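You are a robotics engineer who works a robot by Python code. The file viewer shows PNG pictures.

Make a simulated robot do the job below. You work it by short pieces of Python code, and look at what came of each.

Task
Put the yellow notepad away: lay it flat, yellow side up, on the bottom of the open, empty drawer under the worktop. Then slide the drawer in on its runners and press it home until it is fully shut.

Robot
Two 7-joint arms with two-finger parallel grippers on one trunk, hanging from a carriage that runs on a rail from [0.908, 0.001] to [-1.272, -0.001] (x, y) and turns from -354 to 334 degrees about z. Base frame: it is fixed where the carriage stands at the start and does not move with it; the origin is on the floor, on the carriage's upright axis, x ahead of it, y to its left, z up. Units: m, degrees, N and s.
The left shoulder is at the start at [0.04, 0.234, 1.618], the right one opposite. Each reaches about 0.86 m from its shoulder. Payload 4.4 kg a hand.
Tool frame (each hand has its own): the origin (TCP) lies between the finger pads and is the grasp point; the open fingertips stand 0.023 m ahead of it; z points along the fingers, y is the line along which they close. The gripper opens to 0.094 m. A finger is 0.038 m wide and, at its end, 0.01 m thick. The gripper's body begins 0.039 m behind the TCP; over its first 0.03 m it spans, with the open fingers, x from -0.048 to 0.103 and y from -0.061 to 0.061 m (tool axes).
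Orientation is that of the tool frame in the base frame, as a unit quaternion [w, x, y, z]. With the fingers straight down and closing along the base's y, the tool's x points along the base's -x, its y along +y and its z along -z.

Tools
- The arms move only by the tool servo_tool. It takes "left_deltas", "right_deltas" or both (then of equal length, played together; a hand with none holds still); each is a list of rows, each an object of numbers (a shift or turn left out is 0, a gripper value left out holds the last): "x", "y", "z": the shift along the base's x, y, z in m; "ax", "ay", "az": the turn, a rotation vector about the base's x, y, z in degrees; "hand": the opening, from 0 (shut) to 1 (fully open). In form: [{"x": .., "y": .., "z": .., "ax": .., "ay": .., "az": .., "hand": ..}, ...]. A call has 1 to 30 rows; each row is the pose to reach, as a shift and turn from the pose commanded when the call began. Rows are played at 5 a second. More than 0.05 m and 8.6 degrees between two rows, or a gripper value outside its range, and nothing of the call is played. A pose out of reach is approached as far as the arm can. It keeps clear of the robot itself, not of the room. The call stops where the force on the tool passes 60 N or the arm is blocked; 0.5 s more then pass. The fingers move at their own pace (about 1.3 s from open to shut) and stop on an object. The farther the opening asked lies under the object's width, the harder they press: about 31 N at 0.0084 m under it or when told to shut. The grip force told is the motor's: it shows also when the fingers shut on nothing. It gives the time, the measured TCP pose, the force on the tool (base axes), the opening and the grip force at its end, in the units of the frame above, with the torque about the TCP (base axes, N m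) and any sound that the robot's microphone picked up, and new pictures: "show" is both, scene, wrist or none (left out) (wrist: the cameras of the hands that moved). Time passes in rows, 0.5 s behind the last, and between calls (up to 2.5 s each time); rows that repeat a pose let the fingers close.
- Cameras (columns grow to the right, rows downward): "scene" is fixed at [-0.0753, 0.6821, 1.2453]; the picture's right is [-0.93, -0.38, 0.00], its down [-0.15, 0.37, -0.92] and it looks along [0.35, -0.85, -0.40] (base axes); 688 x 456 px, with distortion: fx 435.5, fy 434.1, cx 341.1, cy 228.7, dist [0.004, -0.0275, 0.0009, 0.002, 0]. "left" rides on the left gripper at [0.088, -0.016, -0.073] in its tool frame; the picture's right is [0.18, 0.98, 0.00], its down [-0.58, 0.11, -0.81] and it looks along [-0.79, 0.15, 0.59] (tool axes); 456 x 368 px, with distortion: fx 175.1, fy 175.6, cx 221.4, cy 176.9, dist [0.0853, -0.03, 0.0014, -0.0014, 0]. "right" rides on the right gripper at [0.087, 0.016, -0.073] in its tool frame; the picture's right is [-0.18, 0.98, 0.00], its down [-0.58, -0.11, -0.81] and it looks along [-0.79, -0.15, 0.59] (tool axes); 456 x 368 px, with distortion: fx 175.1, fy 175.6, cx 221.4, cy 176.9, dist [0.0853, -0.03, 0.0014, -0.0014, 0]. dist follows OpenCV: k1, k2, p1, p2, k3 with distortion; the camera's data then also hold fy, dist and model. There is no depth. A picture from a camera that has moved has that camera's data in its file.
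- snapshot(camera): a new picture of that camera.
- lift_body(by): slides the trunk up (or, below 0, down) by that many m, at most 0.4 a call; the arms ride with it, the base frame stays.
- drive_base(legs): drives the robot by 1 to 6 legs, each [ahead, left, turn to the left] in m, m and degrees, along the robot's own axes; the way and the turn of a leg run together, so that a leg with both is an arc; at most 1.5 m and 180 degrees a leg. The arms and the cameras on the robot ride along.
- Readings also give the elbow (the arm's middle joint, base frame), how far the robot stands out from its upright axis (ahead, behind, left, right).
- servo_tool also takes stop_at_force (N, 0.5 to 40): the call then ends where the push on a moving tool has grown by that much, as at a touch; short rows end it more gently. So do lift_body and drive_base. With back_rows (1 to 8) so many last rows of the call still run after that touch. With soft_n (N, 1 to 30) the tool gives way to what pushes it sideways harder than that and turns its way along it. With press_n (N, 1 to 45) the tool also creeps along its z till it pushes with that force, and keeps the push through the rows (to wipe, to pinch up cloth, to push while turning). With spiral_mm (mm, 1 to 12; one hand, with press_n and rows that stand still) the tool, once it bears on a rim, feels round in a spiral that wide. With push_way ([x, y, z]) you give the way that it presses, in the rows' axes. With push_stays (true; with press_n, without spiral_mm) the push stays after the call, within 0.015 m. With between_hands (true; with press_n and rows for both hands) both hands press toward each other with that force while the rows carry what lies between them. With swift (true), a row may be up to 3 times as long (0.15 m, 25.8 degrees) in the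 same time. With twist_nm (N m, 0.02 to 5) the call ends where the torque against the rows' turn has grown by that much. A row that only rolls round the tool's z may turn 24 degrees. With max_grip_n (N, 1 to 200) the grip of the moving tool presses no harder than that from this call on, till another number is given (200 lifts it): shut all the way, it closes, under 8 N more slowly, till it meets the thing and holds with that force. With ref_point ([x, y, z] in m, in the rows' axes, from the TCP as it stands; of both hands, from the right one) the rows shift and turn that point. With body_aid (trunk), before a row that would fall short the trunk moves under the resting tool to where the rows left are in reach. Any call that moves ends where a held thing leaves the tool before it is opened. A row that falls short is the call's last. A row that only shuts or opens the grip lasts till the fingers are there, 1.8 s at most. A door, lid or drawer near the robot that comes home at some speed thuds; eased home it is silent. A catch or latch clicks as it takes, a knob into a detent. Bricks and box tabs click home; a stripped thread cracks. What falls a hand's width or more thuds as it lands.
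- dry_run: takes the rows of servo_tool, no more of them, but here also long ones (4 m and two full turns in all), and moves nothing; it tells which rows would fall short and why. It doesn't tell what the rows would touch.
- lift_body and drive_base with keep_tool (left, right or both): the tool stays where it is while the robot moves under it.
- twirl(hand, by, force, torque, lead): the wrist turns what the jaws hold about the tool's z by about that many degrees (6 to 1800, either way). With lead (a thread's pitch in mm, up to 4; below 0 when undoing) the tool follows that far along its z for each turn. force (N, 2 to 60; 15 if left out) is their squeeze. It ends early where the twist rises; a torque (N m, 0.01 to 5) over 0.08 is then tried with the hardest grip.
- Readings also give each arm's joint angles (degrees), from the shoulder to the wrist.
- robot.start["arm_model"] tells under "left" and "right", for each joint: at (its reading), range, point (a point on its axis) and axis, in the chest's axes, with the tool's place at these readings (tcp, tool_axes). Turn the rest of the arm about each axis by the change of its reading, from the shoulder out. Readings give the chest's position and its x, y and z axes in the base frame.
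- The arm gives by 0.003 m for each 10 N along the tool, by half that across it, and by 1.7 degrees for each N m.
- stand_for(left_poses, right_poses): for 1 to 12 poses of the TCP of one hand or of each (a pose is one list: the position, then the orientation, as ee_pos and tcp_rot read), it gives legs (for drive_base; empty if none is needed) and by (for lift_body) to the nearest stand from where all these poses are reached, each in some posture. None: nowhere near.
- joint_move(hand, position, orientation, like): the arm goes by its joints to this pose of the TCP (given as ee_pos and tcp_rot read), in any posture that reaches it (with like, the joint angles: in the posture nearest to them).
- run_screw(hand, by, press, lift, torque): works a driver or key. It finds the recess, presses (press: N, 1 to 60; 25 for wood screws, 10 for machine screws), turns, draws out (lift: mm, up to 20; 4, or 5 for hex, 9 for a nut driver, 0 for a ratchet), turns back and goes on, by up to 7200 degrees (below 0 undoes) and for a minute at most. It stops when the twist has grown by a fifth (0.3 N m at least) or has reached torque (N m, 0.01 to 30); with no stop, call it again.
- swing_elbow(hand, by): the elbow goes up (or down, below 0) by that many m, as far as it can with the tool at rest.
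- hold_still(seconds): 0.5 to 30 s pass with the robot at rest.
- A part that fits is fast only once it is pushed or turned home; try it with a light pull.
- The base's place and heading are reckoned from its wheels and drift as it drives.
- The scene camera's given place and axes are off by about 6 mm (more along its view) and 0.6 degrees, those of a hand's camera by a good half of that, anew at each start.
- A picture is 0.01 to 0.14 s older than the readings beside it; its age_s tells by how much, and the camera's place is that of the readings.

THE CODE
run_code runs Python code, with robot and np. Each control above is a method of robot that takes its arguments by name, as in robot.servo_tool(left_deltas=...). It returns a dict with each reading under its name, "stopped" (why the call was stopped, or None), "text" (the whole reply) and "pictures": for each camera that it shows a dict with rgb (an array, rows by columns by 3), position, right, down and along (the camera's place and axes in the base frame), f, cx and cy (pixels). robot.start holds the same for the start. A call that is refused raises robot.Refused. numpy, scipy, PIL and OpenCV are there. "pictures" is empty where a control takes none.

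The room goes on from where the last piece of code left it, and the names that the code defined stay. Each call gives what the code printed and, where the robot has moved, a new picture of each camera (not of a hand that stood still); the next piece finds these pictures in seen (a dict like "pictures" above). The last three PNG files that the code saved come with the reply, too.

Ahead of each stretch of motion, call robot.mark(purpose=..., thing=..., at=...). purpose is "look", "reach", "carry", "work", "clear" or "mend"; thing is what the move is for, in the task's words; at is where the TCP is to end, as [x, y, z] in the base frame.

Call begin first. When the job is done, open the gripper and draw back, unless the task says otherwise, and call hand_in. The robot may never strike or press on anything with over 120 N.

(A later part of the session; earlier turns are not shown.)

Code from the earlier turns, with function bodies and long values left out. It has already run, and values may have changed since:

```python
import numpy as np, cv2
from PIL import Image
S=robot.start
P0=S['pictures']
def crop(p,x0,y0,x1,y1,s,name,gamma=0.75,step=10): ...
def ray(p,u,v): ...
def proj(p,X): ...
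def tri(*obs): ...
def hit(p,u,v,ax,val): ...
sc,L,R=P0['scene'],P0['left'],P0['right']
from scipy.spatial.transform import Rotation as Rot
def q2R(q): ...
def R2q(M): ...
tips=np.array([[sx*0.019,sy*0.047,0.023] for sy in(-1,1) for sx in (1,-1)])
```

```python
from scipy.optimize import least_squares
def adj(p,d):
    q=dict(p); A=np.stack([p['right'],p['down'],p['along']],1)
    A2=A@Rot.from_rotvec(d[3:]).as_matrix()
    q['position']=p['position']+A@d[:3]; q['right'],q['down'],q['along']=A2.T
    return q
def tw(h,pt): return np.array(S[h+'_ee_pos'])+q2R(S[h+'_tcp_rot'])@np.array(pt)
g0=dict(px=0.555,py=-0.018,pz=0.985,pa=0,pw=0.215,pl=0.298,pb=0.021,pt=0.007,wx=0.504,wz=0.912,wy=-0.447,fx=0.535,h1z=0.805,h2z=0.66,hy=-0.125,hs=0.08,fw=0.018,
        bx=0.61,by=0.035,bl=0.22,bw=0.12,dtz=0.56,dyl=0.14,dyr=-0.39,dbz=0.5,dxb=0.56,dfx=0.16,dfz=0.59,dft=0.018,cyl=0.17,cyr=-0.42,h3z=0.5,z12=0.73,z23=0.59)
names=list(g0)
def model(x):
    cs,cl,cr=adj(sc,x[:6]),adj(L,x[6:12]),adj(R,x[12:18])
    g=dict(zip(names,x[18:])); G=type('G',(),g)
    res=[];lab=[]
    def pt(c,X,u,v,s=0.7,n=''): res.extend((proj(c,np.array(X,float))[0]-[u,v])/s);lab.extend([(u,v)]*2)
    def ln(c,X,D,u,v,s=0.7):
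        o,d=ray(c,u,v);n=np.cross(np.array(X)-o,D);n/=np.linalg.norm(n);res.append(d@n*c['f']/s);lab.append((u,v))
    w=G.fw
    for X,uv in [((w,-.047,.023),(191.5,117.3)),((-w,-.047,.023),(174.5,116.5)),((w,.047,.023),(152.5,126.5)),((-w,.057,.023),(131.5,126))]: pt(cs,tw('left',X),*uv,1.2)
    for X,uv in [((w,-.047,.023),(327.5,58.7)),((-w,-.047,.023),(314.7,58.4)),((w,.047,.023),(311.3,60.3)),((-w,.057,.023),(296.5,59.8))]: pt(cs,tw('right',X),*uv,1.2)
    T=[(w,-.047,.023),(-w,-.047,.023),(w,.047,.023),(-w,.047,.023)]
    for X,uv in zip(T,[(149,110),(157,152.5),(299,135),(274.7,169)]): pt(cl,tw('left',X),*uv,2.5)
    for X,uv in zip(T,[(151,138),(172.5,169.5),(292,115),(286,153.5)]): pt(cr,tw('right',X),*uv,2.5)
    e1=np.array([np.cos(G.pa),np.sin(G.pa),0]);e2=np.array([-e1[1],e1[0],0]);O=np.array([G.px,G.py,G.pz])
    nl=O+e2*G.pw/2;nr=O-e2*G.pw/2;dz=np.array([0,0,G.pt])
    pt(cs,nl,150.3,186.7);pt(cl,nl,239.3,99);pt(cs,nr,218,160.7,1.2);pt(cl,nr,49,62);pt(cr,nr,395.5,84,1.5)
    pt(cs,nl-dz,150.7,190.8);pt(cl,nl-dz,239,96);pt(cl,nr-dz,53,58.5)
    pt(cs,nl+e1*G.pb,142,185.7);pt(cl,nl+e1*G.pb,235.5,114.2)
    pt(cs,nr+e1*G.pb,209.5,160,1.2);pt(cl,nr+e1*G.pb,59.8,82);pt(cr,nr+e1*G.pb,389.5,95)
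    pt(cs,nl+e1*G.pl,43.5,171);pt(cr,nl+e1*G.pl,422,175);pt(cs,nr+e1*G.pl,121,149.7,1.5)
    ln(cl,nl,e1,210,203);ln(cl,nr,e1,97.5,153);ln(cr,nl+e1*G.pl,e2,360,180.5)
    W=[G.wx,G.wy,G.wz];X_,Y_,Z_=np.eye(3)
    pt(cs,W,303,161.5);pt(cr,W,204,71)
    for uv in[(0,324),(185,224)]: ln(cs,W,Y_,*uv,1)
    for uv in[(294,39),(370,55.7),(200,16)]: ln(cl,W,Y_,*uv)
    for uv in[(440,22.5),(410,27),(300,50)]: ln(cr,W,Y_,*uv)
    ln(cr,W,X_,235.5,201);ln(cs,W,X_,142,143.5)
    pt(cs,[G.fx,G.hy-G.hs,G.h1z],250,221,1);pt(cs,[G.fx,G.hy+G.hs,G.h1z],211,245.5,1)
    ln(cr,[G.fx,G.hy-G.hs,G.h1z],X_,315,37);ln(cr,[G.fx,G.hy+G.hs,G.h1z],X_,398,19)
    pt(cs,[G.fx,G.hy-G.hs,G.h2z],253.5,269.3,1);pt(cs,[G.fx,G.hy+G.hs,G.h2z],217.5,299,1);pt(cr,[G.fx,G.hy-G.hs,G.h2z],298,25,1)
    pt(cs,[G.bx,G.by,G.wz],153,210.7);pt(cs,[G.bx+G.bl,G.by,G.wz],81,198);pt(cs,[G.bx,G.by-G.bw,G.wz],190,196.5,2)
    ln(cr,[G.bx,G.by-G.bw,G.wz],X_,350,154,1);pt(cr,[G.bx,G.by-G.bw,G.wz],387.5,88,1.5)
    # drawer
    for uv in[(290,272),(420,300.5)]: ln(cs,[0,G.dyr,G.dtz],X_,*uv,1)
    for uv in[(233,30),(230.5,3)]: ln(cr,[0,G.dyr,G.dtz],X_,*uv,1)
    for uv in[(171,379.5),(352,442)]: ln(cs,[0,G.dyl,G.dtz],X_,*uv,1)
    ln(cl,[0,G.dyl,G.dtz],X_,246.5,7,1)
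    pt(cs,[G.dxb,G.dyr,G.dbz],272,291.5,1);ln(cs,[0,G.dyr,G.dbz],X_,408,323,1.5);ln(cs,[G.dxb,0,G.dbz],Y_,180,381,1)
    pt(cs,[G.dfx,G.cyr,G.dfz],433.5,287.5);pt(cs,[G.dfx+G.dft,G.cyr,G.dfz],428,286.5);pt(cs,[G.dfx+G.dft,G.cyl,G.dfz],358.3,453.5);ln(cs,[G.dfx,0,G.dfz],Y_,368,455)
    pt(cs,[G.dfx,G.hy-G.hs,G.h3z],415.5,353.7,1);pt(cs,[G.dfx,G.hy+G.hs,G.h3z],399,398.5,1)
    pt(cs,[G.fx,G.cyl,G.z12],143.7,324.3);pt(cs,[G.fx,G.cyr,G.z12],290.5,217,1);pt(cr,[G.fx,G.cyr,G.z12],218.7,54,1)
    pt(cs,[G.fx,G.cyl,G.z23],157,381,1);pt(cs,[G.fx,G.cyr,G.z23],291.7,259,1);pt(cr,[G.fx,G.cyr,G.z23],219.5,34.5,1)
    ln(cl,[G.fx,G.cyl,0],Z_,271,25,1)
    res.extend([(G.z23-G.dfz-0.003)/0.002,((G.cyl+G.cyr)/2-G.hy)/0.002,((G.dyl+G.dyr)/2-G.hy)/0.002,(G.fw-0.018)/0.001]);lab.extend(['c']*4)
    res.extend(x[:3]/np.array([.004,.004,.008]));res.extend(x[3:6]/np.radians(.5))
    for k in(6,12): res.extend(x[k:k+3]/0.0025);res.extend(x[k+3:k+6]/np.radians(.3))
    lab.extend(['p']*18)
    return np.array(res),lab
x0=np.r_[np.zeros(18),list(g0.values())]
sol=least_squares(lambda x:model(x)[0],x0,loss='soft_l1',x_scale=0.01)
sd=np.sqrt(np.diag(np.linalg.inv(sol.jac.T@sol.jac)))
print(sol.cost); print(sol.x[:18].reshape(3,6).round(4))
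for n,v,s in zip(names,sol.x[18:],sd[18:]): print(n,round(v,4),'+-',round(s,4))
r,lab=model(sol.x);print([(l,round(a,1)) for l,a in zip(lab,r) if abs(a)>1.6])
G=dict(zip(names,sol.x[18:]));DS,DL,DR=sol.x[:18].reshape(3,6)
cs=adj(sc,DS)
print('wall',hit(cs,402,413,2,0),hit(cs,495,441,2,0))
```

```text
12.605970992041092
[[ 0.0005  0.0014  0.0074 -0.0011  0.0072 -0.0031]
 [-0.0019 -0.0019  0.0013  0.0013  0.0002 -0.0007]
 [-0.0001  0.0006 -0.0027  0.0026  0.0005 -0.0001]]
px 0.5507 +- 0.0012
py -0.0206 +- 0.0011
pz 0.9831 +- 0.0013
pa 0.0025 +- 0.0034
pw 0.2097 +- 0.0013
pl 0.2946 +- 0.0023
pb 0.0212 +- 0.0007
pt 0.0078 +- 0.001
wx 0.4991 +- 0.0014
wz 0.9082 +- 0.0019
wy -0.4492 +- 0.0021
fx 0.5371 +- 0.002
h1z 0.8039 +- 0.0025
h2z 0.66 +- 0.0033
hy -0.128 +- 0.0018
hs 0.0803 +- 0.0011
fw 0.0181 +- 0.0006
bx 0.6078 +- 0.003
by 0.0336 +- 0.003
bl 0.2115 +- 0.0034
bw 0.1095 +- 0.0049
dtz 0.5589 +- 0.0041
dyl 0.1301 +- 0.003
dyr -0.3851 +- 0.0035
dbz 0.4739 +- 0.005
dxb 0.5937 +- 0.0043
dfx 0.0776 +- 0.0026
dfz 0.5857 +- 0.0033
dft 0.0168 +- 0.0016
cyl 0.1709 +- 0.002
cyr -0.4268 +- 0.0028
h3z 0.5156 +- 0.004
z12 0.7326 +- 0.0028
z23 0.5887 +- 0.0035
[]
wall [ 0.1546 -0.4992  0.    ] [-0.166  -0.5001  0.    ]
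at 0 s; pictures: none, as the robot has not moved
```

```python
AM=S['arm_model']['left']
lo,hi=np.array(AM['range']).T
def fk(q,m=AM):
    Rm=np.eye(3);t=np.zeros(3);pts=[];axs=[]
    for i in range(7):
        p=np.array(m['point'][i]);a=np.array(m['axis'][i]);a=a/np.linalg.norm(a)
        pts.append(Rm@p+t);axs.append(Rm@a)
        Ri=Rot.from_rotvec(a*np.radians(q[i]-m['at'][i])).as_matrix()
        t=t+Rm@(p-Ri@p);Rm=Rm@Ri
    return Rm@np.array(m['tcp'])+t,Rm@np.array(m['tool_axes']).T,np.array(pts),np.array(axs)
def ik(q,pos,Rt,chest,it=60):
    q=np.array(q,float)
    for _ in range(it):
        p,Rm,pts,axs=fk(q)
        e=np.r_[pos-chest-p,0.3*Rot.from_matrix(Rt@Rm.T).as_rotvec()]
        if np.linalg.norm(e)<2e-4:break
        J=np.vstack([np.cross(axs,p-pts).T,0.3*axs.T])
        act=np.ones(7)
        for k in range(3):
            Ja=J*act
            dq=np.degrees(Ja.T@np.linalg.solve(Ja@Ja.T+1e-4*np.eye(6),e))
            bad=((q+dq<lo+2)&(dq<0))|((q+dq>hi-2)&(dq>0))
            if not bad.any():break
            act[bad]=0
        q=np.clip(q+dq*min(1,5/max(1e-9,abs(dq).max())),lo+2,hi-2)
    return q,np.linalg.norm(e),pts+chest
RA=np.array([[0,1,0],[0,0,1],[1,0,0]],float).T
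RB=np.array([[0,-1,0],[0,0,-1],[1,0,0]],float).T
def ori(base,tilt,yaw=0): return Rot.from_euler('z',yaw,degrees=True).as_matrix()@Rot.from_euler('y',tilt,degrees=True).as_matrix()@base
from scipy.spatial.transform import Slerp
def sim(q,way):
    p,Rm,c=way[0][1:]
    for n,p2,R2,c2 in way[1:]:
        sl=Slerp([0,1],Rot.from_matrix([Rm,R2]));em=0
        for s in np.linspace(0,1,15)[1:]:
            q,e,pts=ik(q,np.array(p)*(1-s)+np.array(p2)*s,sl(s).as_matrix(),np.array(c)*(1-s)+np.array(c2)*s);em=max(em,e)
        print(f'{n:8s}',q.round(0),'err',round(em,3),'elb',pts[3].round(2),'wr',pts[5].round(2))
        p,Rm,c=p2,R2,c2
    return q
R0=q2R(S['left_tcp_rot']);p0=np.array(S['left_ee_pos'])
for nm,B in(('A',RA),('B',RB)):
  for bx in(-0.1,):
    print(nm,bx)
    c0=[0,0,1.617];c1=[0,0,1.437];c2=[bx,0,1.437];c3=[bx,0,1.06]
    sim(S['left_joint angles'],[('',p0,R0,c0),('sink',p0,R0,c1),('pre',[.49,-.02,.979],B,c1),('grasp',[.568,-.02,.979],B,c1),('lift',[.55,-.02,1.02],B,c1),('drive',[.55+bx,-.02,1.02],B,c2),
      ('back',[.21,-.06,1.05],ori(B,30),c2),('down',[.21,-.06,.67],ori(B,30),c3),('touch',[.318,-.06,.618],ori(B,30),c3),('lay',[.27,-.06,.525],ori(B,50),c3),
      ('up',[.2,-.07,.69],ori(B,50),c3),('over',[0.0,-.08,.66],ori(B,45),c3),('push0',[0.04,-.08,.565],ori(B,35),c3),('push1',[0.515,-.08,.56],ori(B,20),c3)])
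```

```text
A -0.1
sink     [  44.   12.  -48.   92.   42. -113.   52.] err 0.0 elb [0.31 0.29 1.19] wr [0.52 0.06 1.29]
pre      [  51.    4. -122.   74.  -34.  -94.   37.] err 0.0 elb [0.32 0.23 1.19] wr [ 0.33 -0.02  0.98]
grasp    [  53.    0. -120.   60.  -32.  -81.   41.] err 0.0 elb [0.33 0.21 1.2 ] wr [ 0.41 -0.02  0.98]
lift     [  57.    4. -119.   73.  -30.  -88.   35.] err 0.0 elb [0.35 0.24 1.22] wr [ 0.39 -0.02  1.02]
drive    [  57.    4. -119.   73.  -30.  -88.   35.] err 0.0 elb [0.25 0.24 1.22] wr [ 0.29 -0.02  1.02]
back     [  44.    5. -111.  112.  -18. -112.   15.] err 0.0 elb [0.2  0.24 1.16] wr [ 0.07 -0.06  1.13]
down     [  44.    5. -111.  112.  -18. -112.   15.] err 0.0 elb [0.19 0.24 0.78] wr [ 0.07 -0.06  0.75]
touch    [  48.    7. -107.   94.  -14.  -92.   17.] err 0.0 elb [0.21 0.25 0.8 ] wr [ 0.18 -0.06  0.7 ]
lay      [  41.    6. -106.   87.   -1.  -81.   16.] err 0.0 elb [0.18 0.24 0.77] wr [ 0.17 -0.06  0.65]
up       [  45.    5. -101.  117.    4. -111.   13.] err 0.0 elb [0.2  0.24 0.79] wr [ 0.1  -0.07  0.81]
over     [  55.  -21. -138.  117.   26. -113.   62.] err 0.053 elb [0.21 0.08 0.85] wr [-0.07 -0.07  0.77]
push0    [  43.  -19. -144.   96.    9. -113.   55.] err 0.052 elb [0.16 0.1  0.79] wr [-0.08 -0.08  0.65]
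push1    [  57.  -18. -142.   33.    8.  -54.   45.] err 0.012 elb [0.22 0.1  0.85] wr [ 0.36 -0.08  0.62]
B -0.1
sink     [  44.   12.  -48.   92.   42. -113.   52.] err 0.0 elb [0.31 0.29 1.19] wr [0.52 0.06 1.29]
pre      [ -9. -21. -11.  90. -67.  -3. 131.] err 0.074 elb [0.01 0.1  1.09] wr [0.33 0.03 1.03]
grasp    [  3. -21.  -6.  78. -67.  -2. 131.] err 0.079 elb [0.09 0.1  1.09] wr [0.4  0.03 1.03]
lift     [ -1. -21. -11.  86. -67.  -8. 131.] err 0.078 elb [0.07 0.1  1.09] wr [0.38 0.02 1.06]
drive    [ -1. -21. -11.  86. -67.  -8. 131.] err 0.063 elb [-0.03  0.1   1.09] wr [0.28 0.02 1.06]
back     [-33. -21. -37. 112. -66. -40. 127.] err 0.049 elb [-0.22  0.08  1.14] wr [ 0.07 -0.06  1.13]
down     [-33. -21. -37. 112. -66. -40. 127.] err 0.0 elb [-0.22  0.08  0.76] wr [ 0.07 -0.06  0.75]
touch    [-14. -21. -28.  94. -59. -39. 131.] err 0.0 elb [-0.11  0.09  0.72] wr [ 0.18 -0.06  0.7 ]
lay      [-14. -21. -25.  87. -47. -48. 125.] err 0.0 elb [-0.12  0.09  0.72] wr [ 0.17 -0.06  0.65]
up       [-25. -21. -43. 117. -50. -71. 115.] err 0.0 elb [-0.19  0.08  0.74] wr [ 0.1  -0.07  0.81]
over     [-48.  -6. -59. 116. -78. -61. 146.] err 0.0 elb [-0.32  0.17  0.8 ] wr [-0.11 -0.08  0.77]
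push0    [-36.  -4. -54.  97. -86. -55. 168.] err 0.0 elb [-0.26  0.18  0.75] wr [-0.09 -0.08  0.66]
push1    [ 23. -17. -28.  49. -71. -32. 167.] err 0.029 elb [0.1  0.11 0.74] wr [ 0.36 -0.06  0.64]
at 0 s; pictures: none, as the robot has not moved
```

```python
rng=np.random.default_rng(0)
def sols(pos,Rt,chest,n=60):
    out=[]
    for _ in range(n):
        q,e,pts=ik(rng.uniform(lo,hi),np.array(pos),Rt,np.array(chest),it=90)
        if e<5e-4: out.append((q,pts[3],min((q-lo).min(),(hi-q).min())))
    out.sort(key=lambda s:(s[0][5]>0,s[0][2]))
    keep=[]
    for s in out:
        if all(abs(s[0]-k[0]).max()>18 for k in keep): keep.append(s)
    return keep
for nm,B in(('A',RA),('B',RB)):
    for n,p,Rt,c in [('pre',[.49,-.02,.979],B,[0,0,1.437]),('grasp',[.568,-.02,.979],B,[0,0,1.437])]:
        print(nm,n)
        for q,el,m in sols(p,Rt,c): print('   ',q.round(0),el.round(2),round(m))
def cur(h='left'):
    return np.array(last[h+'_ee_pos']),q2R(last[h+'_tcp_rot'])
last=S
def row(p,Rm,p0,R0,hand=None):
    rv=Rot.from_matrix(Rm@R0.T).as_rotvec(degrees=True);d=np.array(p)-p0
    r=dict(zip(['x','y','z','ax','ay','az'],map(float,np.r_[d,rv])))
    if hand is not None:r['hand']=float(hand)
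    return r
for B in (RA,RB):
    r=robot.dry_run(left_deltas=[row([.49,-.02,1.159],B,p0,R0),row([.568,-.02,1.159],B,p0,R0)])
    print({k:v for k,v in r.items() if k!='pictures'})
```

```text
A pre
    [ 28.   9. -84.  74. -65. -73.  20.] [0.22 0.26 1.11] 32
    [ 17.   6. -65.  74. -79. -61.  15.] [0.16 0.24 1.08] 29
    [   3.   -6.  -37.   74. -106.  -39.   16.] [0.08 0.18 1.07] 17
    [  -4.  -20.  -16.   74.   37.   25. -145.] [0.04 0.1  1.09] 3
A grasp
    [  63.   -8. -144.   60.   -9.  -87.   55.] [0.36 0.16 1.25] 3
    [  52.    1. -116.   60.  -35.  -80.   39.] [0.33 0.21 1.19] 24
    [ 36.   4. -85.  60. -61. -67.  27.] [0.26 0.23 1.14] 27
    [  16.   -7.  -40.   60. -102.  -41.   22.] [0.16 0.17 1.09] 16
B pre
    [  60.   -4. -140.   74.  -16.  -99. -130.] [0.35 0.19 1.23] 7
    [  14.    4.  -59.   74.  -84.  -56. -166.] [0.14 0.23 1.08] 6
    [  -3.  -15.  -23.   74. -128.  -29. -154.] [0.05 0.13 1.08] 8
    [ 36.   9. -96.  74. 124.  80.  24.] [0.26 0.26 1.13] 32
    [ 12.   3. -56.  74.  93.  54.  14.] [0.14 0.23 1.07] 26
B grasp
    [  62.   -7. -142.   60.  -12.  -86. -127.] [0.35 0.17 1.24] 5
    [  45.    3. -103.   60.  -46.  -75. -147.] [0.3  0.23 1.17] 25
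    [ 22.  -1. -57.  60.  95.  51.  21.] [0.2 0.2 1.1] 22
    [ 14.  -9. -35.  60.  73.  38.  23.] [0.16 0.16 1.09] 14
    [  9. -19. -14.  60.  39.  27.  37.] [0.13 0.1  1.1 ] 4
{'stopped': None, 'text': 'every row is in reach', 'every row is in reach': ''}
{'stopped': None, 'text': 'left hand would fall short: row 1, 2 (row 1: joint 7 at its end (1 is at the shoulder); short by 0.008 m and 12.0 degrees; another posture of the arm reaches the last pose; with body_aid the robot looks for a place from which the rows are in reach)', 'left hand would fall short': 'row 1, 2 (row 1: joint 7 at its end (1 is at the shoulder); short by 0.008 m and 12.0 degrees; another posture of the arm reaches the last pose; with body_aid the robot looks for a place from which the rows are in reach)'}
at 0 s; pictures: scene
```

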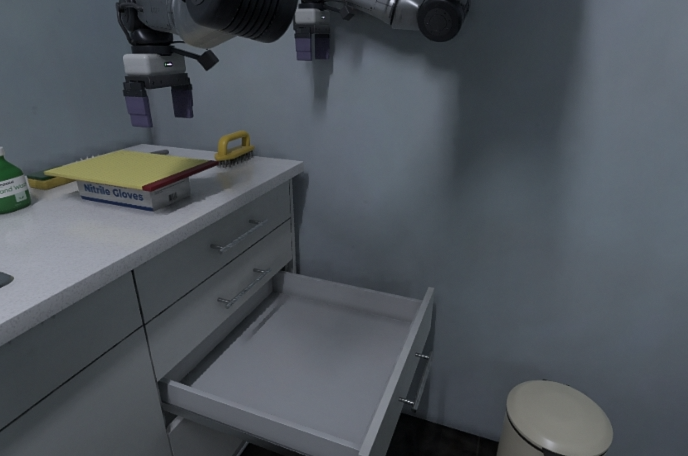

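```python
def ease(n,ramp=0.22):
    t=(np.arange(n*20)+.5)/(n*20)
    v=np.minimum(1,np.minimum(t,1-t)/ramp);v=v*v*(3-2*v)
    s=np.cumsum(v)/v.sum()
    return s[19::20]
def line(pa,Ra,pb,Rb,n,ha=None,hb=None):
    sl=Slerp([0,1],Rot.from_matrix([Ra,Rb]));rows=[]
    for s in np.clip(ease(n),0,1):
        rows.append(row(np.array(pa)*(1-s)+np.array(pb)*s,sl(s).as_matrix(),np.array(pa),Ra,None if hb is None else ha+(hb-ha)*s))
    return rows
def rep(r,h='left'):
    global last
    last=r
    print('stopped',r['stopped'])
    for k in r:
        if k in('text','pictures','stopped','chest axes'):continue
        if k.startswith('right' if h=='left' else 'left') and not k.endswith(('ee_pos','elbow')):continue
        print(' ',k,r[k])
pA=np.array([0.49,-0.0205,1.139])
rows=line(p0,R0,pA,RA,19,1.0,0.5)
d=robot.dry_run(left_deltas=rows+[row([.57,-.0205,1.139],RA,p0,R0)]);print(d['text'])
if 'every row' in d['text']:
    robot.mark(purpose='reach',thing='yellow notepad',at=[0.568,-0.0205,0.979])
    rep(robot.servo_tool(left_deltas=rows))
    if last['stopped'] is None and np.linalg.norm(cur()[0]-pA)<0.01:
        rep(robot.lift_body(by=-0.16))
```

```text
every row is in reach
stopped None
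  time_s 4.3
  left_ee_pos [0.4909, -0.0201, 1.1387]
  left_tcp_rot [0.502, 0.498, 0.499, 0.5]
  left_force [-0.8, -0.2, -0.6]
  left_torque [-0.03, -0.02, 0.03]
  left_grip_width 0.047
  left_gripper_force 0.1
  left_joint angles [32.1, 7.4, -91.8, 68.8, -61.0, -76.7, 25.9]
  left_elbow [0.2359, 0.2523, 1.2973]
  right_ee_pos [0.436, -0.4012, 1.2179]
  right_elbow [0.1187, -0.4202, 1.3002]
  left joints allow a turn about the tool's z of [220.0, -150.0]
  trunk travel left (down, up) [-0.755, 0.015]
  robot x, y, heading [0.0026, -0.0009, 0.3]
  stands out [0.513, 0.094, 0.321, 0.488]
  chest position [0.0004, 0.0007, 1.6168]
stopped None
  time_s 6.8
  left_ee_pos [0.4902, -0.0192, 0.9803]
  left_tcp_rot [0.503, 0.498, 0.5, 0.499]
  left_force [-0.3, 0.4, -0.2]
  left_torque [-0.01, -0.02, 0.02]
  left_grip_width 0.047
  left_gripper_force 0.0
  left_joint angles [32.4, 7.3, -92.3, 68.6, -60.5, -77.0, 26.2]
  left_elbow [0.2388, 0.2558, 1.1408]
  right_ee_pos [0.4353, -0.4012, 1.0565]
  right_elbow [0.1209, -0.4189, 1.14]
  trunk travel left (down, up) [-0.595, 0.175]
  robot x, y, heading [0.0026, -0.0009, 0.3]
  stands out [0.514, 0.094, 0.321, 0.488]
  chest position [0.0008, -0.0007, 1.4584]
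at 7 s; pictures: scene, right, left
```

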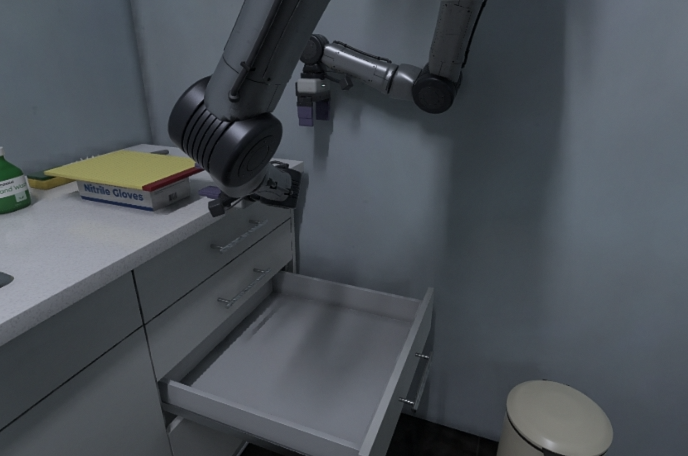

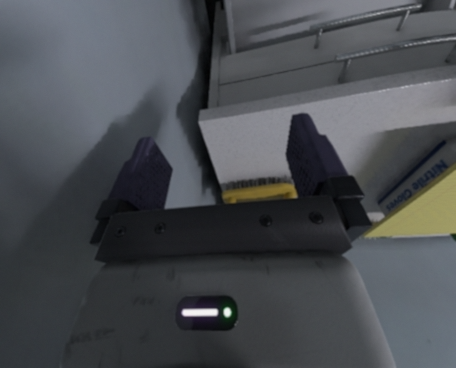

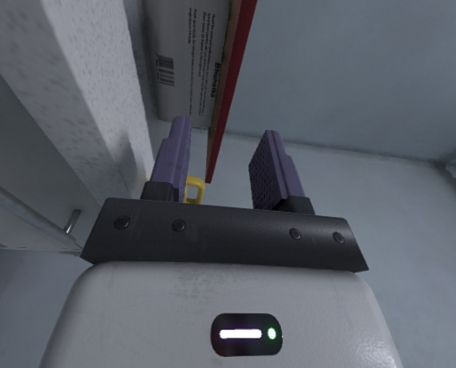

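```python
P1=dict(seen)
cl=adj(P1['left'],DL)
def overlay(p,segs,x0,y0,x1,y1,s,name):
    crop(p,x0,y0,x1,y1,s,name)
    im=np.array(Image.open(name))
    for a,b in segs:
        X=np.linspace(a,b,30);X=X[((X-p['position'])@p['along'])/np.linalg.norm(X-p['position'],axis=1)>0.5]
        if len(X)==0:continue
        for u,v in proj(p,X): cv2.circle(im,(int((u-x0+.5)*s),int((v-y0+.5)*s)),1,(0,255,0),-1)
    Image.fromarray(im).save(name)
g=G
segs=[([g['px'],g['py']-.105,z],[g['px'],g['py']+.105,z]) for z in(g['pz'],g['pz']-g['pt'])]
segs+=[([g['bx'],g['by'],g['wz']],[g['bx'],g['by']-g['bw'],g['wz']]),([g['bx'],g['by']-g['bw'],g['wz']],[g['bx'],g['by']-g['bw'],.975]),([g['wx'],g['wy'],g['wz']],[g['wx'],.1,g['wz']])]
overlay(cl,segs,40,0,320,210,4,'a.png')
print(hit(cl,205.5,182,0,g['px']),hit(cl,211,182,0,g['px']),hit(cl,243,0,0,g['px']),hit(cl,256.5,0,0,g['px']))
```

```text
[ 0.5507 -0.1206  0.9765] [ 0.5507 -0.1193  0.9835] [0.5507 0.0484 0.9766] [0.5507 0.0497 0.9835]
at 7 s; pictures: a.png
```

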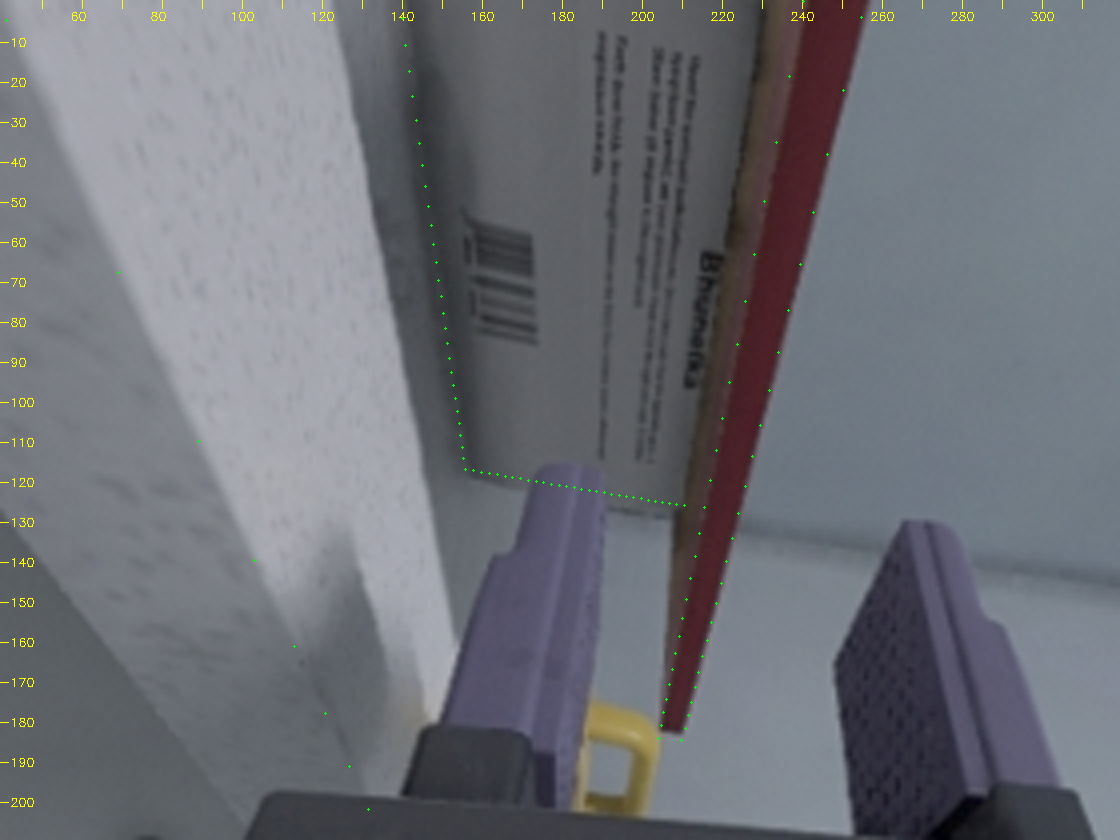

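```python
p,Rm=cur()
pG=np.array([0.567,-0.0195,0.9803])
robot.mark(purpose='reach',thing='yellow notepad',at=pG.tolist())
rows=line(p,RA,pG,RA,6,0.5,0.4)
rows.append(dict(rows[-1],hand=0.0))
rep(robot.servo_tool(left_deltas=rows))
```

```text
stopped None
  time_s 9.3
  left_ee_pos [0.5654, -0.02, 0.9793]
  left_tcp_rot [0.501, 0.501, 0.499, 0.499]
  left_force [-1.1, 0.6, 2.6]
  left_torque [-0.11, 0.04, 0.08]
  left_grip_width 0.0077
  left_gripper_force 31.3
  left_joint angles [37.1, 2.1, -89.6, 53.9, -59.6, -67.7, 32.0]
  left_elbow [0.2656, 0.2158, 1.1601]
  right_ee_pos [0.4351, -0.4008, 1.0561]
  right_elbow [0.1209, -0.4189, 1.14]
  left joints allow a turn about the tool's z of [230.0, -140.0]
  trunk travel left (down, up) [-0.595, 0.175]
  robot x, y, heading [0.0026, -0.0009, 0.3]
  stands out [0.589, 0.094, 0.297, 0.488]
  chest position [0.0007, -0.0006, 1.4584]
at 9 s; pictures: scene, left
```

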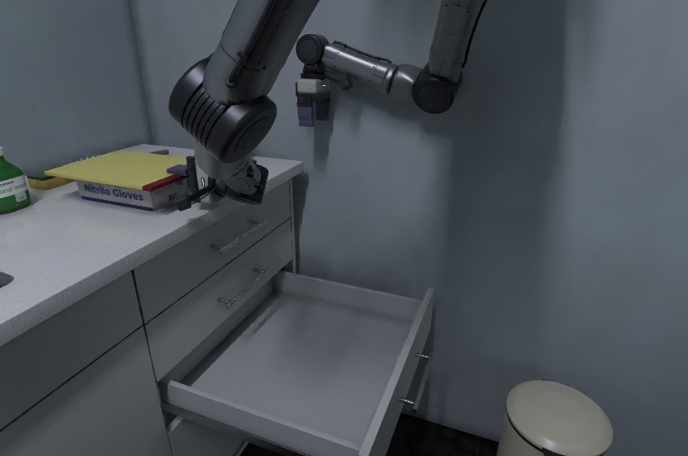

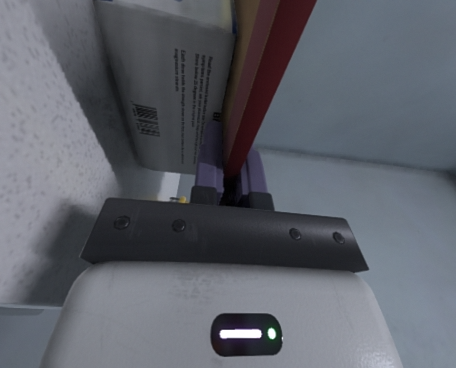

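```python
pL=np.array([0.562,-0.0195,1.03])
robot.mark(purpose='carry',thing='yellow notepad',at=pL.tolist())
rep(robot.servo_tool(left_deltas=line(pG,RA,pL,RA,5)))
```

```text
stopped None
  time_s 11.0
  left_ee_pos [0.5607, -0.0195, 1.0279]
  left_tcp_rot [0.497, 0.502, 0.502, 0.498]
  left_force [-0.1, -0.1, -4.0]
  left_torque [0.03, 0.49, 0.0]
  left_grip_width 0.0077
  left_gripper_force 31.1
  left_joint angles [39.0, 7.3, -88.4, 68.6, -54.4, -71.0, 21.9]
  left_elbow [0.2785, 0.2521, 1.1687]
  right_ee_pos [0.437, -0.4007, 1.0563]
  right_elbow [0.1209, -0.4189, 1.14]
  left joints allow a turn about the tool's z of [220.0, -160.0]
  trunk travel left (down, up) [-0.595, 0.175]
  robot x, y, heading [0.0026, -0.0009, 0.3]
  stands out [0.584, 0.094, 0.32, 0.488]
  chest position [-0.0004, 0.0007, 1.4585]
at 11 s; pictures: scene, left
```

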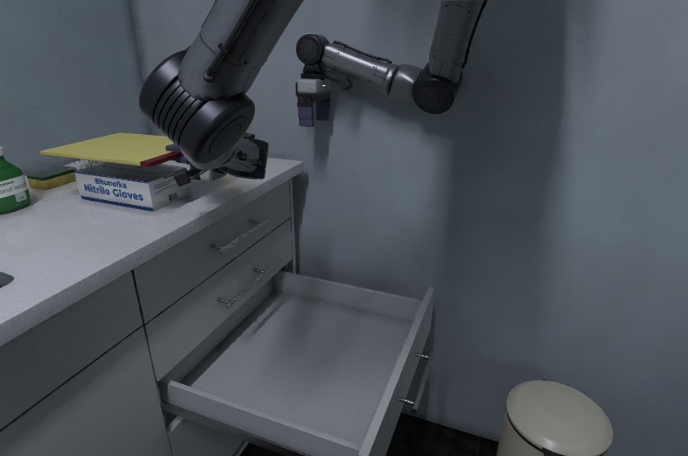

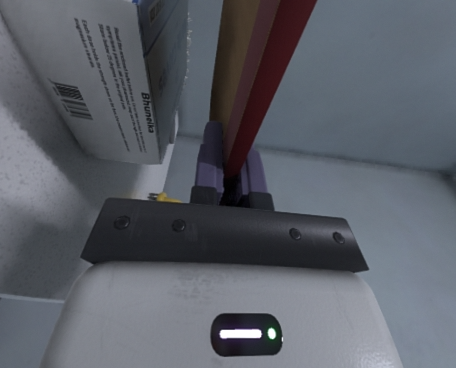

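```python
P2=dict(seen)
cs=adj(P2['scene'],DS)
pg=np.array([0.5654,-0.02,0.9793])
padW=np.array([[g['px']+a,g['py']+b,0.9835] for a,b in[(0,.105),(.297,.105),(.297,-.105),(0,-.105)]])
padT=(padW-pg)@RA
def padsegs():
    p,Rm=cur();C=p+padT@Rm.T
    return [(C[i],C[(i+1)%4]) for i in range(4)]
overlay(cs,padsegs(),20,110,230,220,6,'a.png')
bx=-0.15
off=np.array([-bx,0,0]);off2=np.array([-bx,0,0.39])
way=[([.21,-.05,1.06]+off,ori(RA,30)),([.315,-.05,.618]+off2,ori(RA,30)),([.27,-.05,.52]+off2,ori(RA,50)),([.22,-.02,.62]+off2,ori(RA,50)),([.25,.2,.75]+off2,ori(RA,50))]
print(robot.dry_run(left_deltas=[row(a,b,pL,RA) for a,b in way])['text'])
pr,Rr=cur('right')
RD=np.array([[0,0,-1],[0,1,0],[1,0,0]],float).T
for nm,B in(('B',RB),('A',RA),('D',RD)):
    way=[([.12,-.2,.68]+off2,Slerp([0,1],Rot.from_matrix([Rr,ori(B,45)]))(0.55).as_matrix()),([.0,-.13,.63]+off2,ori(B,45)),([.04,-.13,.57]+off2,ori(B,40)),([.52,-.13,.56]+off2,ori(B,20))]
    print(nm,robot.dry_run(right_deltas=[row(a,b,pr,Rr) for a,b in way])['text'])
    fk.__defaults__=(S['arm_model']['right'],)
    c=[bx,0,1.068]
    sim(last['right_joint angles'],[('',pr-off2,Rr,c)]+[(str(i),a-off2,b,c) for i,(a,b) in enumerate(way)])
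fk.__defaults__=(AM,)
```

```text
every row is in reach
B every row is in reach
0        [ -11.   32.  -38.  141.   -8. -101.   -3.] err 0.0 elb [-0.15 -0.42  0.74] wr [ 0.05 -0.17  0.82]
1        [-20.  38. -69. 133. -50. -79. -13.] err 0.0 elb [-0.21 -0.44  0.77] wr [-0.11 -0.13  0.74]
2        [-15.  36. -67. 120. -52. -70.  -5.] err 0.0 elb [-0.18 -0.43  0.76] wr [-0.08 -0.13  0.67]
3        [ 34.   9. -55.  47. -55. -30.  12.] err 0.0 elb [ 0.11 -0.27  0.77] wr [ 0.37 -0.13  0.62]
A right hand would fall short: row 4 (row 4: the arm would meet the other arm; short by 0.265 m and 12.0 degrees; another posture of the arm reaches the last pose; with body_aid the robot looks for a place from which the rows are in reach)
0        [-28.  -5.   1. 142.   7. -89.  45.] err 0.0 elb [-0.26 -0.2   0.72] wr [ 0.05 -0.23  0.82]
1        [-64. -21.  -9. 133.  -4. -26.  71.] err 0.003 elb [-0.41 -0.1   0.89] wr [-0.11 -0.13  0.74]
2        [-53. -19.  -5. 120.  -2. -18.  73.] err 0.0 elb [-0.37 -0.11  0.83] wr [-0.08 -0.13  0.67]
3        [ 25. -16.  15.  47.  -7.  -0.  75.] err 0.0 elb [ 0.07 -0.14  0.75] wr [ 0.37 -0.13  0.62]
D every row is in reach
0        [-24.  16. -17. 142.  -3. -91.  23.] err 0.0 elb [-0.23 -0.33  0.72] wr [ 0.05 -0.2   0.83]
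1        [-54.   9. -27. 133. -45. -43.  41.] err 0.001 elb [-0.39 -0.28  0.83] wr [-0.11 -0.13  0.74]
2        [-46.   6. -23. 120. -49. -32.  47.] err 0.0 elb [-0.36 -0.26  0.79] wr [-0.08 -0.13  0.67]
3        [ 25. -14.  10.  47. -77.  -2.  60.] err 0.0 elb [ 0.07 -0.15  0.75] wr [ 0.37 -0.13  0.62]
at 11 s; pictures: scene, a.png
```

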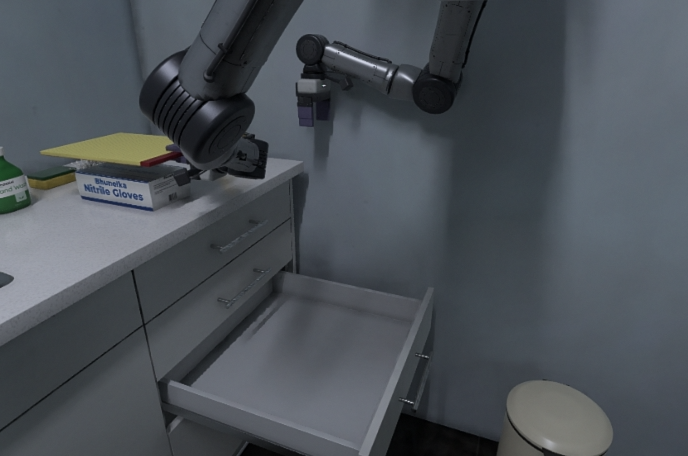

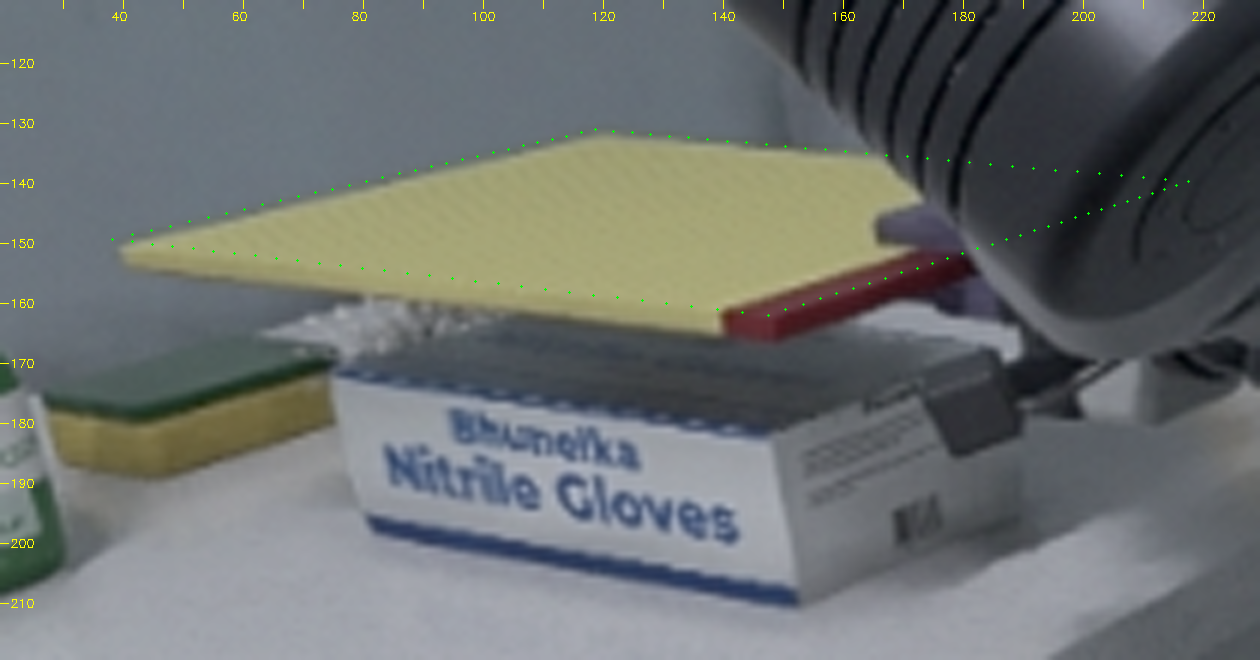

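```python
robot.mark(purpose='carry',thing='yellow notepad',at=[0.205,-0.06,1.04])
pb,_=cur()
rep(robot.drive_base(legs=[[-0.15,0,0]]))
pa_,Ra_=cur()
if last['stopped'] is None:
    pc=pL+(pa_-pb)
    pB=np.array([0.205,-0.06,1.04])
    rows=[row(pc+(pB-pc)*s,ori(RA,25*s*s),pc,RA) for s in ease(9)]
    d=robot.dry_run(left_deltas=rows);print(d['text'])
    if 'every row' in d['text']:
        rep(robot.servo_tool(left_deltas=rows))
```

```text
stopped None
  time_s 12.8
  left_ee_pos [0.4114, -0.0185, 1.0275]
  left_tcp_rot [0.498, 0.5, 0.502, 0.5]
  left_force [0.4, 1.0, -3.6]
  left_torque [0.03, 0.46, 0.0]
  left_grip_width 0.0077
  left_gripper_force 31.3
  left_joint angles [39.0, 7.2, -88.5, 68.5, -54.7, -71.1, 22.2]
  left_elbow [0.1246, 0.2508, 1.1673]
  right_ee_pos [0.2874, -0.4001, 1.0562]
  right_elbow [-0.0261, -0.4196, 1.1402]
  trunk travel left (down, up) [-0.595, 0.175]
  robot x, y, heading [-0.1531, -0.0003, 0.1]
  stands out [0.584, 0.094, 0.319, 0.488]
  chest position [-0.1498, 0.0009, 1.4578]
every row is in reach
stopped None
  time_s 15.0
  left_ee_pos [0.2016, -0.0599, 1.0381]
  left_tcp_rot [0.38, 0.594, 0.598, 0.381]
  left_force [-0.4, -0.2, -3.6]
  left_torque [0.0, 0.46, 0.0]
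  left_grip_width 0.0077
  left_gripper_force 31.1
  left_joint angles [24.5, 9.5, -89.3, 102.7, -40.6, -92.0, -2.6]
  left_elbow [0.0418, 0.2632, 1.1184]
  right_ee_pos [0.2863, -0.4006, 1.0576]
  right_elbow [-0.0295, -0.4162, 1.1381]
  left joints allow a turn about the tool's z of [230.0, -200.0]
  trunk travel left (down, up) [-0.595, 0.175]
  robot x, y, heading [-0.1535, -0.0003, 0.1]
  stands out [0.483, 0.094, 0.319, 0.488]
  chest position [-0.1503, 0.0009, 1.4577]
at 15 s; pictures: scene, right, left
```

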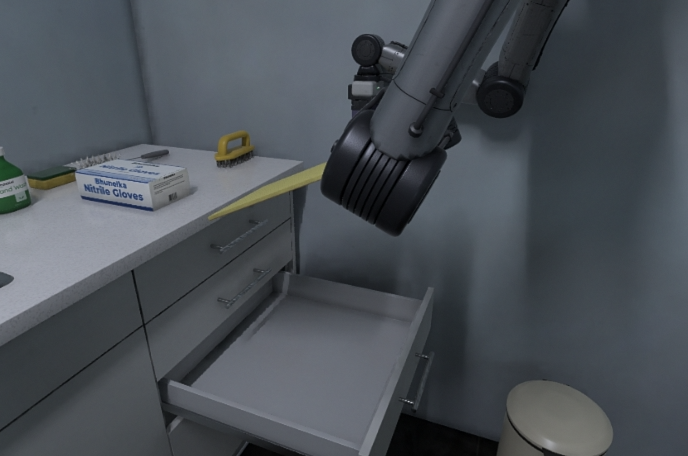

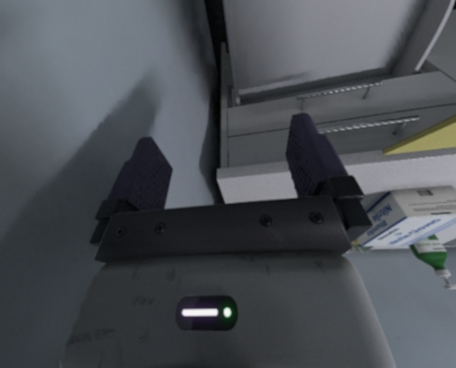

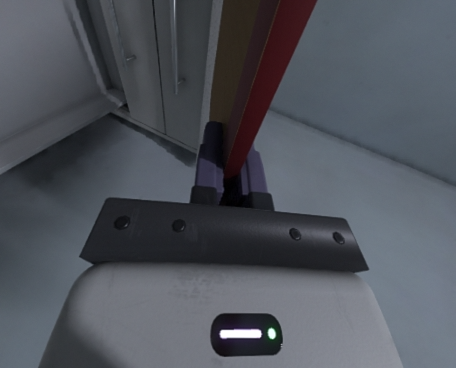

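```python
P3=dict(seen)
def rect(x0,x1,y0,y1,z): 
    C=[[x0,y0,z],[x1,y0,z],[x1,y1,z],[x0,y1,z]];return [(C[i],C[(i+1)%4]) for i in range(4)]
room=rect(g['dfx']+g['dft'],g['dxb'],g['dyr'],g['dyl'],g['dbz'])+rect(g['dfx']+g['dft'],g['dxb'],g['dyr'],g['dyl'],g['dtz'])+rect(g['dfx'],g['dfx']+g['dft'],g['cyr'],g['cyl'],g['dfz'])
room+=[([g['wx'],g['wy'],g['wz']],[g['wx'],.2,g['wz']])]+[([g['fx'],g['cyr'],z],[g['fx'],g['cyl'],z]) for z in(g['z12'],g['z23'])]
room+=[([g['fx']-.034,g['hy']-.1,z],[g['fx']-.034,g['hy']+.1,z]) for z in(g['h1z'],g['h2z'])]
overlay(adj(P3['scene'],DS),room+padsegs(),140,130,480,456,3,'a.png')
overlay(adj(P3['right'],DR),room+padsegs(),190,0,456,220,4,'b.png')
overlay(adj(P3['left'],DL),room+padsegs(),0,0,330,220,4,'c.png')
p,Rm=cur();print(p+padT@Rm.T)
```

```text
[[ 0.18942877  0.0444324   1.04791614]
 [ 0.45883958  0.04569049  0.9229152 ]
 [ 0.46000067 -0.16430594  0.92330412]
 [ 0.19058986 -0.16556403  1.04830506]]
at 15 s; pictures: a.png, b.png, c.png
```

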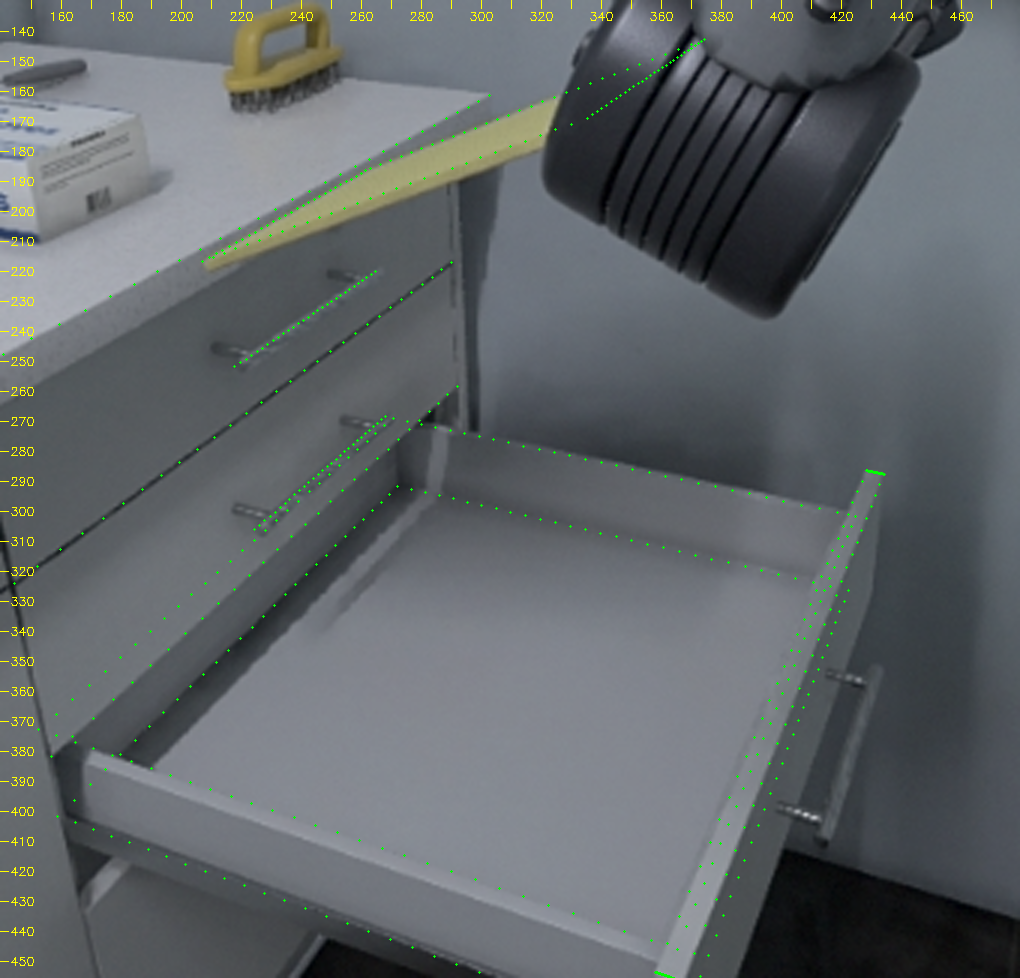

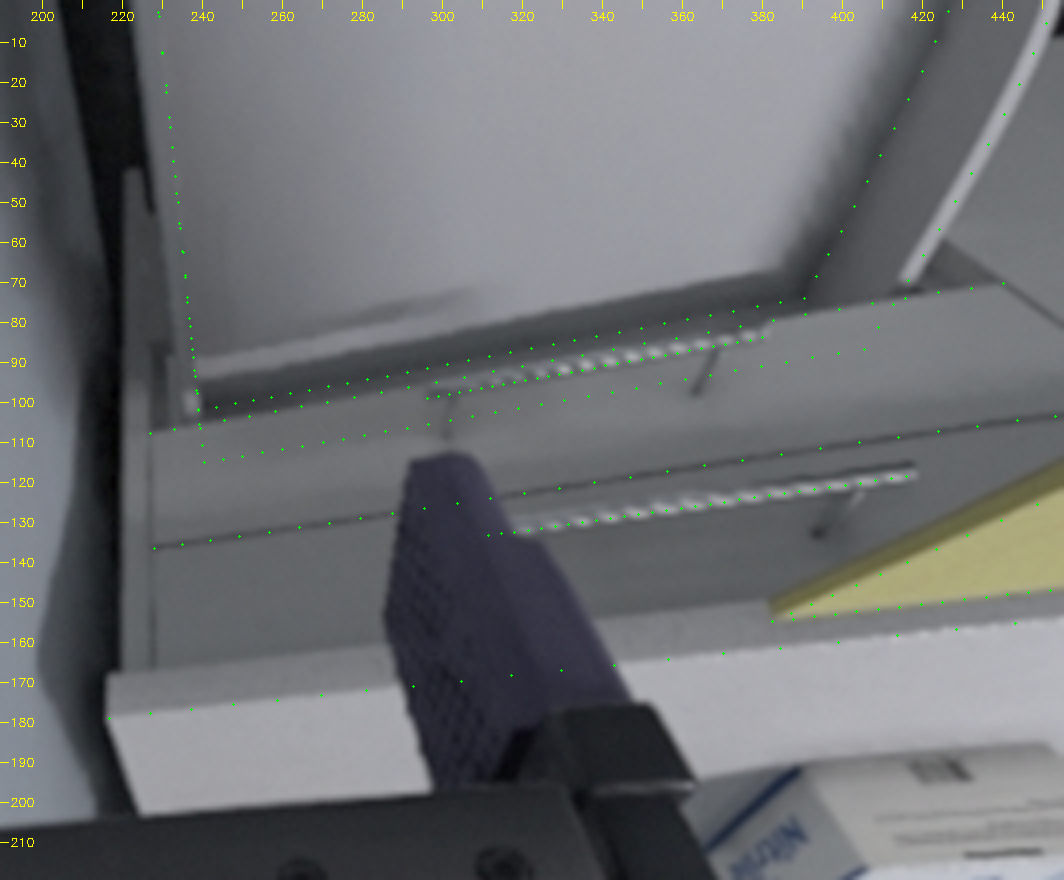

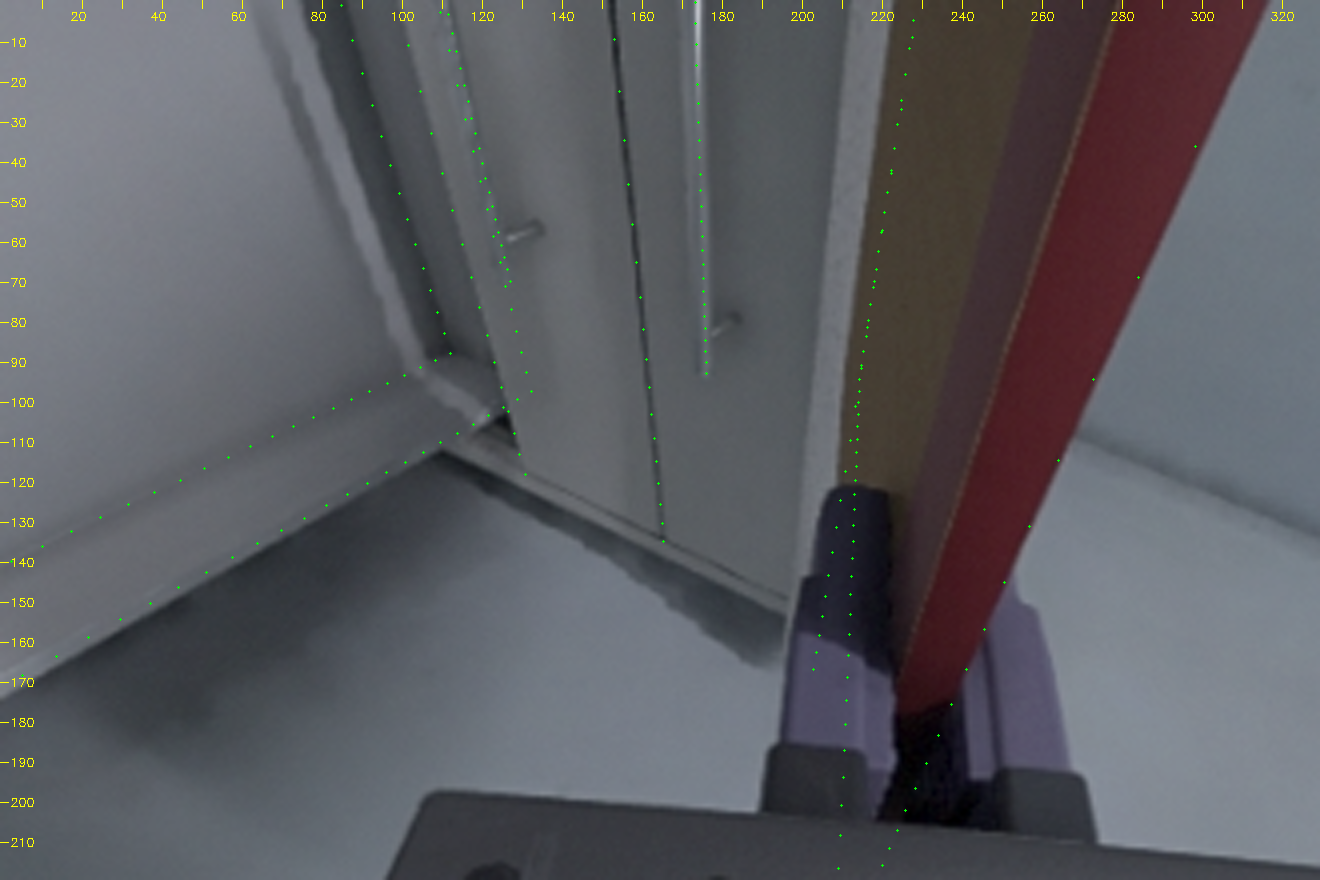

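```python
pT=np.array([0.300,-0.06,0.596])
robot.mark(purpose='carry',thing='yellow notepad',at=pT.tolist())
rep(robot.lift_body(by=-0.39))
if last['stopped'] is None:
    pc=cur()[0]+[0.001,0,0.001]
    rows=[]
    for s in ease(9,0.35):
        ctrl=np.array([pT[0],pT[1],pc[2]-0.015])
        q=(1-s)**2*pc+2*s*(1-s)*ctrl+s*s*pT
        rows.append(row(q,RA,pc,RA))
    d=robot.dry_run(left_deltas=rows);print(d['text'])
    if 'every row' in d['text']:
        rep(robot.servo_tool(left_deltas=rows))
```

```text
stopped None
  time_s 20.3
  left_ee_pos [0.2034, -0.0614, 0.6492]
  left_tcp_rot [0.378, 0.596, 0.599, 0.38]
  left_force [0.5, 0.4, -4.4]
  left_torque [-0.02, 0.45, 0.01]
  left_grip_width 0.0077
  left_gripper_force 32.1
  left_joint angles [24.4, 9.5, -89.1, 102.7, -40.1, -91.9, -2.7]
  left_elbow [0.046, 0.2665, 0.7267]
  right_ee_pos [0.2868, -0.3997, 0.6676]
  right_elbow [-0.03, -0.4141, 0.7497]
  trunk travel left (down, up) [-0.205, 0.565]
  robot x, y, heading [-0.1535, -0.0003, 0.1]
  stands out [0.483, 0.094, 0.319, 0.488]
  chest position [-0.1508, 0.0006, 1.0679]
every row is in reach
stopped None
  time_s 22.5
  left_ee_pos [0.2966, -0.0589, 0.5935]
  left_tcp_rot [0.384, 0.592, 0.595, 0.385]
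  left_force [-0.6, -0.6, -2.2]
  left_torque [-0.19, -0.05, -0.04]
  left_grip_width 0.0077
  left_gripper_force 31.0
  left_joint angles [29.3, 6.8, -85.6, 83.3, -37.2, -76.5, 4.7]
  left_elbow [0.0762, 0.2458, 0.7415]
  right_ee_pos [0.287, -0.3996, 0.6672]
  right_elbow [-0.03, -0.4141, 0.7497]
  left joints allow a turn about the tool's z of [220.0, -190.0]
  trunk travel left (down, up) [-0.205, 0.565]
  robot x, y, heading [-0.1535, -0.0003, 0.1]
  stands out [0.483, 0.094, 0.312, 0.488]
  chest position [-0.1506, 0.0006, 1.0676]
at 22 s; pictures: scene, right, left
```

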